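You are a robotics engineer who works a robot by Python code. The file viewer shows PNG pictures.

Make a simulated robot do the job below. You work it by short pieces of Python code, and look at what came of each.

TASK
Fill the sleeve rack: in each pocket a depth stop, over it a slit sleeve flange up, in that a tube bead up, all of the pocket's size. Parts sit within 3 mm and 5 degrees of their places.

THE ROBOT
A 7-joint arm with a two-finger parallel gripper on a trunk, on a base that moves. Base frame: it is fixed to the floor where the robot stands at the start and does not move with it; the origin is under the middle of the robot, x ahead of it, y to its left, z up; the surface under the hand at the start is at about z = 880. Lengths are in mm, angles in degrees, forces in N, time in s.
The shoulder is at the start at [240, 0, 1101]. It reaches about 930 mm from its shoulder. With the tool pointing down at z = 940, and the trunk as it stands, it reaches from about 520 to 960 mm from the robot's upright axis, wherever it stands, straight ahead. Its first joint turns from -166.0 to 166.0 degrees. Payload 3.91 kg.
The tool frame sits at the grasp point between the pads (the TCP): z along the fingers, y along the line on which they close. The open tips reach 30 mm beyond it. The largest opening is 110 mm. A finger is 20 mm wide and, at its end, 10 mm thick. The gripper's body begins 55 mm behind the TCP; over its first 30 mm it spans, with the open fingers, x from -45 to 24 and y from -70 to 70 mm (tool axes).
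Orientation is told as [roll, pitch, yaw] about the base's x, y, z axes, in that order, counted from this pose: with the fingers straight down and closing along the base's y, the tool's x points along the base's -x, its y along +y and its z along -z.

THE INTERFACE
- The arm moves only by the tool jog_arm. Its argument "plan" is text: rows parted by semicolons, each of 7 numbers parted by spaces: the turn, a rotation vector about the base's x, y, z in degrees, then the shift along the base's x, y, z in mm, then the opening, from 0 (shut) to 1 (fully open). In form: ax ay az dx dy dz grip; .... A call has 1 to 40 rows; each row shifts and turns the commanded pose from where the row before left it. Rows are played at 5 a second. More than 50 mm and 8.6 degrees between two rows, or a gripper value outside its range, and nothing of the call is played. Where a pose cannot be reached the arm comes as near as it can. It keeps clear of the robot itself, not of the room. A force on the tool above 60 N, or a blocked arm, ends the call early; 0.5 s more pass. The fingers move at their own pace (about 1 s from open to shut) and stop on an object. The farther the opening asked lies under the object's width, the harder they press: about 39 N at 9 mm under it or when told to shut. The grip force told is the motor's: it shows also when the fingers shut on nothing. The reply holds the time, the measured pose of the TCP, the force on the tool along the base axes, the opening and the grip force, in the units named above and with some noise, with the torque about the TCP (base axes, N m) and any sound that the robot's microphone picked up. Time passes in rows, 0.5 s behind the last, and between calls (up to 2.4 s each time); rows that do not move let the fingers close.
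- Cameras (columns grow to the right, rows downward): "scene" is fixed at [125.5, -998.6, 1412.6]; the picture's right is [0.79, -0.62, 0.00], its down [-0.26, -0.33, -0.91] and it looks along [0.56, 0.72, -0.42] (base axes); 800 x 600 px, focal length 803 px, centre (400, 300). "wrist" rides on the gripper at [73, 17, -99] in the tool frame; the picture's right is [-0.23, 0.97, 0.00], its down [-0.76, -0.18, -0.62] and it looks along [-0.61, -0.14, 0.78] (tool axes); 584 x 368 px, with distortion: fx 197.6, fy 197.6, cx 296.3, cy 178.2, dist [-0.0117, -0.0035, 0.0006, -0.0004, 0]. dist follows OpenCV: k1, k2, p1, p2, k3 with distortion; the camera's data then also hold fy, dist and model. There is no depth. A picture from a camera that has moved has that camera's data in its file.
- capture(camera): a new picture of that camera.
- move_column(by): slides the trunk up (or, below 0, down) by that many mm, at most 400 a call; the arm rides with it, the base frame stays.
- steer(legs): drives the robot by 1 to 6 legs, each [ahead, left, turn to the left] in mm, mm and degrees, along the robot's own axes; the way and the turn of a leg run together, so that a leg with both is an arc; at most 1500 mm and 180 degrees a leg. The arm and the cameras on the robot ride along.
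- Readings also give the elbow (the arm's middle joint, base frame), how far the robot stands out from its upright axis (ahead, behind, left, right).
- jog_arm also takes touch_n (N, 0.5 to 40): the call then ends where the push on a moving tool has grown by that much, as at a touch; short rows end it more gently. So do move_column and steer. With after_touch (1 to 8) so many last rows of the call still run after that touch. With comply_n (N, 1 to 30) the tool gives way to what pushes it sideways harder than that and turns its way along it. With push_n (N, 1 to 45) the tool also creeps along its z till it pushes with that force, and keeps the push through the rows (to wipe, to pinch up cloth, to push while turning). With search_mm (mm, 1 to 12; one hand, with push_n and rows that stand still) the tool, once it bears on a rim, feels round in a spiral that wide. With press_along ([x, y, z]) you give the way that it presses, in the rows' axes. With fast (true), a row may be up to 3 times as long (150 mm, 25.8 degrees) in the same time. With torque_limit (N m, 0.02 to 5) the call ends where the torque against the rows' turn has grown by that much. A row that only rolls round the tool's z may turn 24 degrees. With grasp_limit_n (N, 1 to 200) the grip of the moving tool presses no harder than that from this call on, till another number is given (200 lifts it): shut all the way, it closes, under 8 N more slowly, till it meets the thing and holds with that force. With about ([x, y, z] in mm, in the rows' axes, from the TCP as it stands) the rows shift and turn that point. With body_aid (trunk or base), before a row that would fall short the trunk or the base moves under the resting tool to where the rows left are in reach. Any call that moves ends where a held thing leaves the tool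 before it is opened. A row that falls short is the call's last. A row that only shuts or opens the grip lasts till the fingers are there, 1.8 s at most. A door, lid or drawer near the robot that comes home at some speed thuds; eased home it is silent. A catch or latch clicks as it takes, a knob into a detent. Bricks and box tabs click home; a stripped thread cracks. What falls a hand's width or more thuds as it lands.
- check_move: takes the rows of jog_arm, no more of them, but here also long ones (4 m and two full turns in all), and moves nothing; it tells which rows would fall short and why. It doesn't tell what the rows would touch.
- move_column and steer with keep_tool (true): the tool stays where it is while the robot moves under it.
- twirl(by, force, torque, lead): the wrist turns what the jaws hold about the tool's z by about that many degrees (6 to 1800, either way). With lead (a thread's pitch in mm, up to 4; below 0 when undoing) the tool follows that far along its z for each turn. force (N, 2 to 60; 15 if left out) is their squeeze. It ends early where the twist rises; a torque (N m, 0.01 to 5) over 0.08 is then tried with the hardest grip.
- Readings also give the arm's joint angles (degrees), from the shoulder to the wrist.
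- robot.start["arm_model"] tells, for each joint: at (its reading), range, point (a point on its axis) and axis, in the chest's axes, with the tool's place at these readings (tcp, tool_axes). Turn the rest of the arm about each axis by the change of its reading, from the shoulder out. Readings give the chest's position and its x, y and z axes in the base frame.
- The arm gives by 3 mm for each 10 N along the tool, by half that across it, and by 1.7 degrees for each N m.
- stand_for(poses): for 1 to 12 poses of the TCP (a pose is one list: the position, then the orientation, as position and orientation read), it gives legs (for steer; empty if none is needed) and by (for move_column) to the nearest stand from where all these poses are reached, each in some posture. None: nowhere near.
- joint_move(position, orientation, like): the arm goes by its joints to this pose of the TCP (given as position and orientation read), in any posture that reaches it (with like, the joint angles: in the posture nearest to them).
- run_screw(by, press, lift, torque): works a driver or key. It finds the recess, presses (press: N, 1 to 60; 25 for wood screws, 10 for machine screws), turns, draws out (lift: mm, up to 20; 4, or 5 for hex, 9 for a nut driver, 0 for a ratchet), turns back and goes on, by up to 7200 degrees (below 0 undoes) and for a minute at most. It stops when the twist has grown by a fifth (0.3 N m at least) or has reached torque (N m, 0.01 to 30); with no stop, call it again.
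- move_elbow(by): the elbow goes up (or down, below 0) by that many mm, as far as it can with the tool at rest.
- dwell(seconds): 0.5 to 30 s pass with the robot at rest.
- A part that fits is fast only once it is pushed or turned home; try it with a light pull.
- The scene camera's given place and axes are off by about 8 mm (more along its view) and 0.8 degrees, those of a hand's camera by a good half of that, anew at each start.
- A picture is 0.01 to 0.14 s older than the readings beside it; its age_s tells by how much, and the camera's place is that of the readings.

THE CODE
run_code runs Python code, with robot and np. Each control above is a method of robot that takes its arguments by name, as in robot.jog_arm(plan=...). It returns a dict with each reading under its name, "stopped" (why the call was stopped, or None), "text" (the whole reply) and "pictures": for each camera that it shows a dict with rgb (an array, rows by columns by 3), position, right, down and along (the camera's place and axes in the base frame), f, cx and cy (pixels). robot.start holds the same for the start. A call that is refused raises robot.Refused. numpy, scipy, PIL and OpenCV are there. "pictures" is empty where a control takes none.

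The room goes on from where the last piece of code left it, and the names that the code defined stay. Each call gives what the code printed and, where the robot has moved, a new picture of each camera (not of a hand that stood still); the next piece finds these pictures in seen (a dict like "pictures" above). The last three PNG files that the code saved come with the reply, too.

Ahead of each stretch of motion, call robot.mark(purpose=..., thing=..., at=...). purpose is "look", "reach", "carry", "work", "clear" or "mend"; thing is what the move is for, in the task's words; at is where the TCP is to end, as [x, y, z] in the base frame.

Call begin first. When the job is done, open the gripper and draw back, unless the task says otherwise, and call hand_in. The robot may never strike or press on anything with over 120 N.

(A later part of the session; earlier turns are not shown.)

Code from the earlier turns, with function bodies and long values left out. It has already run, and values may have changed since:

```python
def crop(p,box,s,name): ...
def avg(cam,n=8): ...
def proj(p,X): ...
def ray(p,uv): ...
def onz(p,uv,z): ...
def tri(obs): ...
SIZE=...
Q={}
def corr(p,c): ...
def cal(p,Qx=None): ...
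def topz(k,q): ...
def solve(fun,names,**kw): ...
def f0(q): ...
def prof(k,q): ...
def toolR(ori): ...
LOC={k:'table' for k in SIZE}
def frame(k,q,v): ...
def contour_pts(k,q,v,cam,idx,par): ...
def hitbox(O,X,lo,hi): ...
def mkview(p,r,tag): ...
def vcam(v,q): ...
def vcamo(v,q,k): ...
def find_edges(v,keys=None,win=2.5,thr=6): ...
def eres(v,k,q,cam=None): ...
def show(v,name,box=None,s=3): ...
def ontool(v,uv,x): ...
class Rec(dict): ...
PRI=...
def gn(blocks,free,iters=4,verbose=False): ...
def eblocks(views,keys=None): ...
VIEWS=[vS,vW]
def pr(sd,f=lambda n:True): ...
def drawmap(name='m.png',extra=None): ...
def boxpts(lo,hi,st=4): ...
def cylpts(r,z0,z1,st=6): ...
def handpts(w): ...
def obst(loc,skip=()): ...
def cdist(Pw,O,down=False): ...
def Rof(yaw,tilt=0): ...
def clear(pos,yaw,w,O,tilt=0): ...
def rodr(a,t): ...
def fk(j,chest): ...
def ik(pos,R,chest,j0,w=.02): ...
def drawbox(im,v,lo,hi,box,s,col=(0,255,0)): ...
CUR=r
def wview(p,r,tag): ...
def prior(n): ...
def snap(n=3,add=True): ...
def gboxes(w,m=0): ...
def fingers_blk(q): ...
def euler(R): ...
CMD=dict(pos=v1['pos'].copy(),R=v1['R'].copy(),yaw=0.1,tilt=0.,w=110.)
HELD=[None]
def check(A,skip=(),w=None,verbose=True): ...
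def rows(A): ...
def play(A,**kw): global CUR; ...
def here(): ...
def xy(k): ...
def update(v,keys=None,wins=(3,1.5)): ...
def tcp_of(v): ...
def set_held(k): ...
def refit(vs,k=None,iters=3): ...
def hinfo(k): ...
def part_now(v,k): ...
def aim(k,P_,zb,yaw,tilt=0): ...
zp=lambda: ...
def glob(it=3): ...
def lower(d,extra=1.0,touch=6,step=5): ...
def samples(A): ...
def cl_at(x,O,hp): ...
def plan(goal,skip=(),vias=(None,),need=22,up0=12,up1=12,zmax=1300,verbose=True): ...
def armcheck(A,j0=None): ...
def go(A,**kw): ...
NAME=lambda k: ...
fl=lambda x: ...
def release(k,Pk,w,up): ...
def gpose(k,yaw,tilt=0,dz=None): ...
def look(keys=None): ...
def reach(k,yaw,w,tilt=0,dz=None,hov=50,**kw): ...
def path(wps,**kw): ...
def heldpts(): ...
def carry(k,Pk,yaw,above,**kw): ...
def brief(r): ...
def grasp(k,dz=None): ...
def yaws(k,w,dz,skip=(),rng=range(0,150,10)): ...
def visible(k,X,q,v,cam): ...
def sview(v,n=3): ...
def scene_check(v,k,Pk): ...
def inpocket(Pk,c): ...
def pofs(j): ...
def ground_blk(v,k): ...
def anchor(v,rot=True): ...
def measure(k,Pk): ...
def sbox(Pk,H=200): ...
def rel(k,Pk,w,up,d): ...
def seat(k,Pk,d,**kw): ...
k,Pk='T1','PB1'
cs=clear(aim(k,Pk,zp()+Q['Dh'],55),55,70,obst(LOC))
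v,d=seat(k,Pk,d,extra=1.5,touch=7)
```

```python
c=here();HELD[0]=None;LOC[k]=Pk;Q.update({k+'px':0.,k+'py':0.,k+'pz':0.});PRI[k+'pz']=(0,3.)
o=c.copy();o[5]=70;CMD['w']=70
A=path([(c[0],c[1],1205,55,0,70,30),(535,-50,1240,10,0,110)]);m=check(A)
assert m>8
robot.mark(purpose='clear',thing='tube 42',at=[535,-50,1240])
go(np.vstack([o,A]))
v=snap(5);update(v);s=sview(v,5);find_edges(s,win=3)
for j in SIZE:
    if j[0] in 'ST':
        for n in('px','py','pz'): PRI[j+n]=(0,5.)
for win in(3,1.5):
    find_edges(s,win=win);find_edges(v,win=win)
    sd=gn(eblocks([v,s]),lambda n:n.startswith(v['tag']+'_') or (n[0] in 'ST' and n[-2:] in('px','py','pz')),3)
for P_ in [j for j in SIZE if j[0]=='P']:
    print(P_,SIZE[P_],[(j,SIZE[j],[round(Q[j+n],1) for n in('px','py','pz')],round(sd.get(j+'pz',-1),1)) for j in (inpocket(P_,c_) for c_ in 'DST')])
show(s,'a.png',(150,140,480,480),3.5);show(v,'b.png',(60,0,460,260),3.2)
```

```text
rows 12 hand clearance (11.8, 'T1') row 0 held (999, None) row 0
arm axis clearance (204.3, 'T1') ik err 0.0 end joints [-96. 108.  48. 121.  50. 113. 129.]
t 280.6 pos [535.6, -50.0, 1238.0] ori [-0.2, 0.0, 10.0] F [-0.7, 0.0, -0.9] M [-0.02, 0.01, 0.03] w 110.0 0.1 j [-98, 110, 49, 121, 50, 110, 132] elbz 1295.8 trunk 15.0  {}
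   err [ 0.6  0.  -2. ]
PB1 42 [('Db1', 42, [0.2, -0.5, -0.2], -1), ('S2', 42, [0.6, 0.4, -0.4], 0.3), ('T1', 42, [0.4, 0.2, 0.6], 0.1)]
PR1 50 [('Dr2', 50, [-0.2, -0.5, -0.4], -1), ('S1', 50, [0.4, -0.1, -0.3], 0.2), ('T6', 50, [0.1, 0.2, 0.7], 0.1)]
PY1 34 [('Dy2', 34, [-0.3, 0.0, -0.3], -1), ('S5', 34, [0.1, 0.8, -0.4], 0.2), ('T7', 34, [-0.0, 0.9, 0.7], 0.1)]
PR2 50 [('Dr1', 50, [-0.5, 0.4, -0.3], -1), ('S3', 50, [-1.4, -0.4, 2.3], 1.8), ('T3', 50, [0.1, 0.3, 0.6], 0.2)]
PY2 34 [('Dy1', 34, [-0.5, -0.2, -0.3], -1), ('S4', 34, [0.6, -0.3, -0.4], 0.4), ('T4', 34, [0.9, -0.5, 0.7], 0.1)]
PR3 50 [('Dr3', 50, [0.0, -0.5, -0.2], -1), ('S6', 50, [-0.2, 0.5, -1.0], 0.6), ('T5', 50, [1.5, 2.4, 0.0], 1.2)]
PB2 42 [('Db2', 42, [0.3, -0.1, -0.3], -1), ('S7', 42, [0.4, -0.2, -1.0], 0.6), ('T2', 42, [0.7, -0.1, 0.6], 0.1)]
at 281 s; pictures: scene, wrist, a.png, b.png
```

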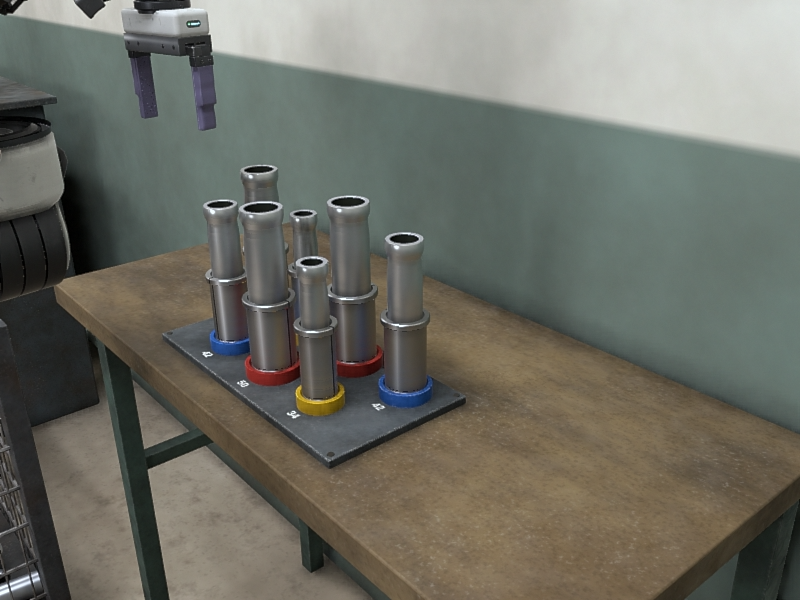

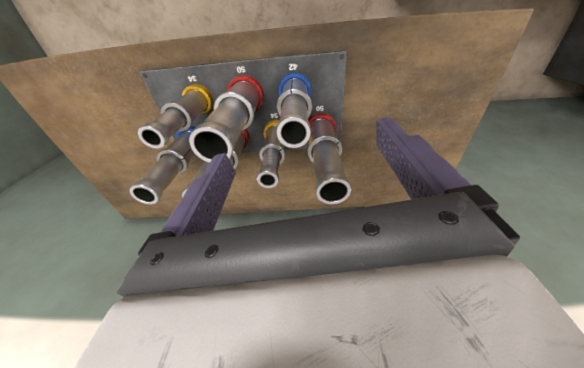

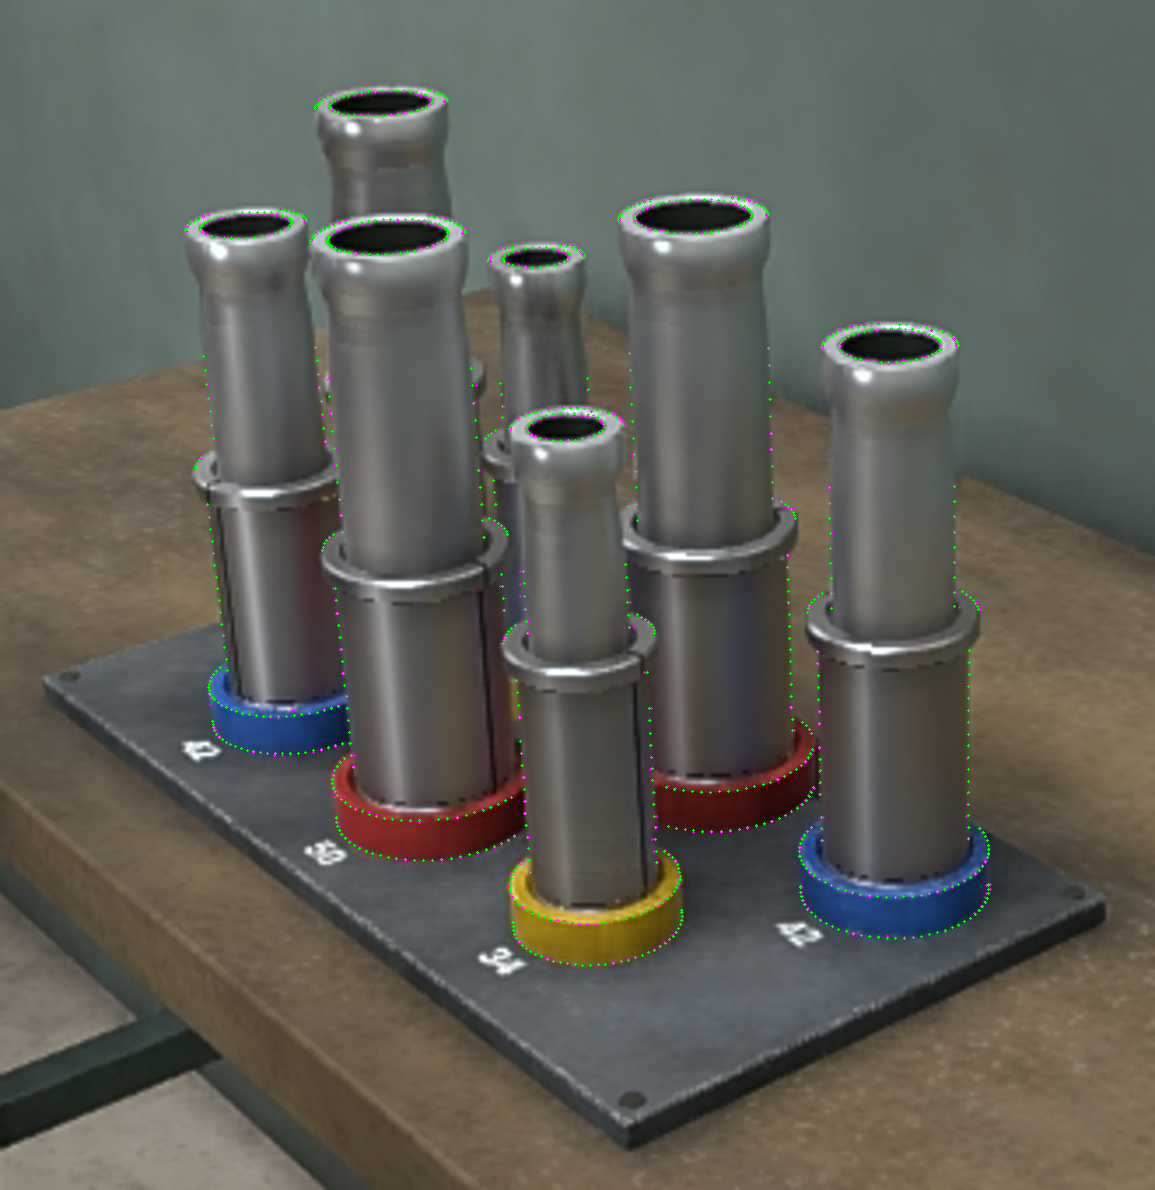

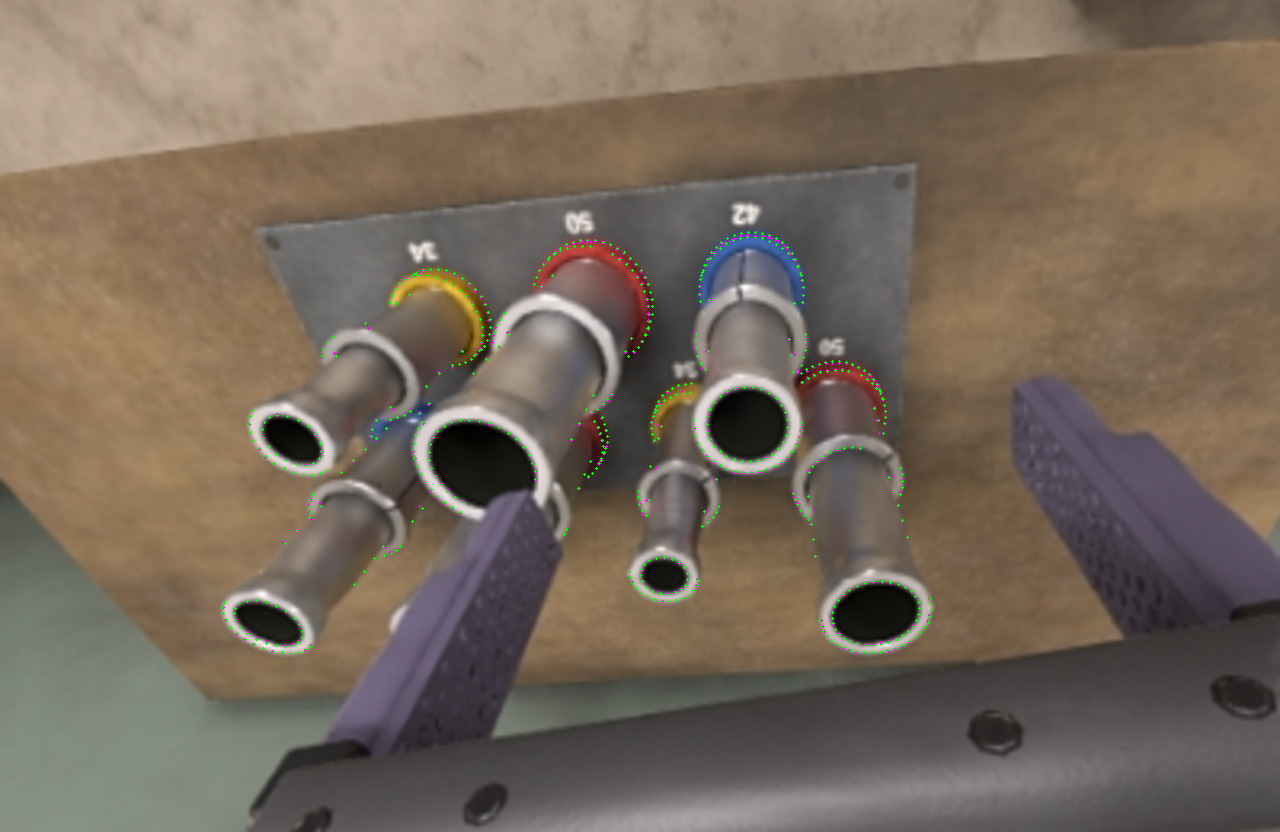

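```python
VIEWS.append(s);sd=glob(3)
for P_ in [j for j in SIZE if j[0]=='P']:
    print(P_,[(j,[round(Q[j+n],1) for n in('px','py','pz')],round(sd.get(j+'pz',-1),2)) for j in (inpocket(P_,c_) for c_ in 'DST')])
for vv in(v,s):
    find_edges(vv,win=2);print({j:round(float(np.median(abs(eres(vv,j,Q)))),2) for j in vv['E']})
```

```text
BA 11.4s
PB1 [('Db1', [0.2, -0.5, -0.2], 0.09), ('S2', [0.3, 0.2, -0.6], 0.05), ('T1', [0.4, 0.1, 0.6], 0.16)]
PR1 [('Dr2', [-0.2, -0.5, -0.5], 0.09), ('S1', [0.5, -0.2, -0.5], 0.05), ('T6', [0.2, 0.1, 0.6], 0.08)]
PY1 [('Dy2', [-0.3, 0.0, -0.3], 0.06), ('S5', [0.1, 0.6, -0.5], 0.06), ('T7', [0.1, 0.9, 0.7], 0.08)]
PR2 [('Dr1', [-0.5, 0.4, -0.3], 0.24), ('S3', [-0.3, -0.1, -0.6], 0.06), ('T3', [-0.2, 0.1, 0.6], 0.1)]
PY2 [('Dy1', [-0.5, -0.2, -0.3], 0.07), ('S4', [0.5, -0.2, -0.6], 0.06), ('T4', [0.9, -0.4, 0.6], 0.09)]
PR3 [('Dr3', [0.0, -0.5, -0.3], 0.07), ('S6', [0.1, 0.6, -0.5], 0.06), ('T5', [0.5, 1.0, 0.5], 0.08)]
PB2 [('Db2', [0.3, -0.1, -0.3], 0.05), ('S7', [0.4, -0.1, -0.5], 0.06), ('T2', [0.7, 0.1, 0.5], 0.09)]
{'T1': 0.14, 'T2': 0.18, 'T3': 0.18, 'T4': 0.14, 'T6': 0.16, 'T7': 0.12, 'S1': 0.15, 'S2': 0.29, 'S3': 0.2, 'S4': 0.14, 'S5': 0.18, 'S6': 0.14, 'S7': 0.13, 'PB1': 0.37, 'PR1': 0.26, 'PY1': 0.2, 'PR2': 0.27, 'PY2': 0.13, 'PR3': 0.13, 'PB2': 0.36}
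{'T1': 0.24, 'T2': 0.29, 'T3': 0.26, 'T4': 0.25, 'T5': 0.2, 'T6': 0.24, 'T7': 0.28, 'S1': 0.14, 'S2': 0.08, 'S3': 0.14, 'S4': 0.09, 'S5': 0.17, 'S6': 0.23, 'S7': 0.2, 'PB1': 0.16, 'PR1': 0.22, 'PY1': 0.11, 'PR3': 0.13, 'PB2': 0.14}
at 281 s; pictures: none, as the robot has not moved
```

Request:
hand_in()

```text
Handed in.
```

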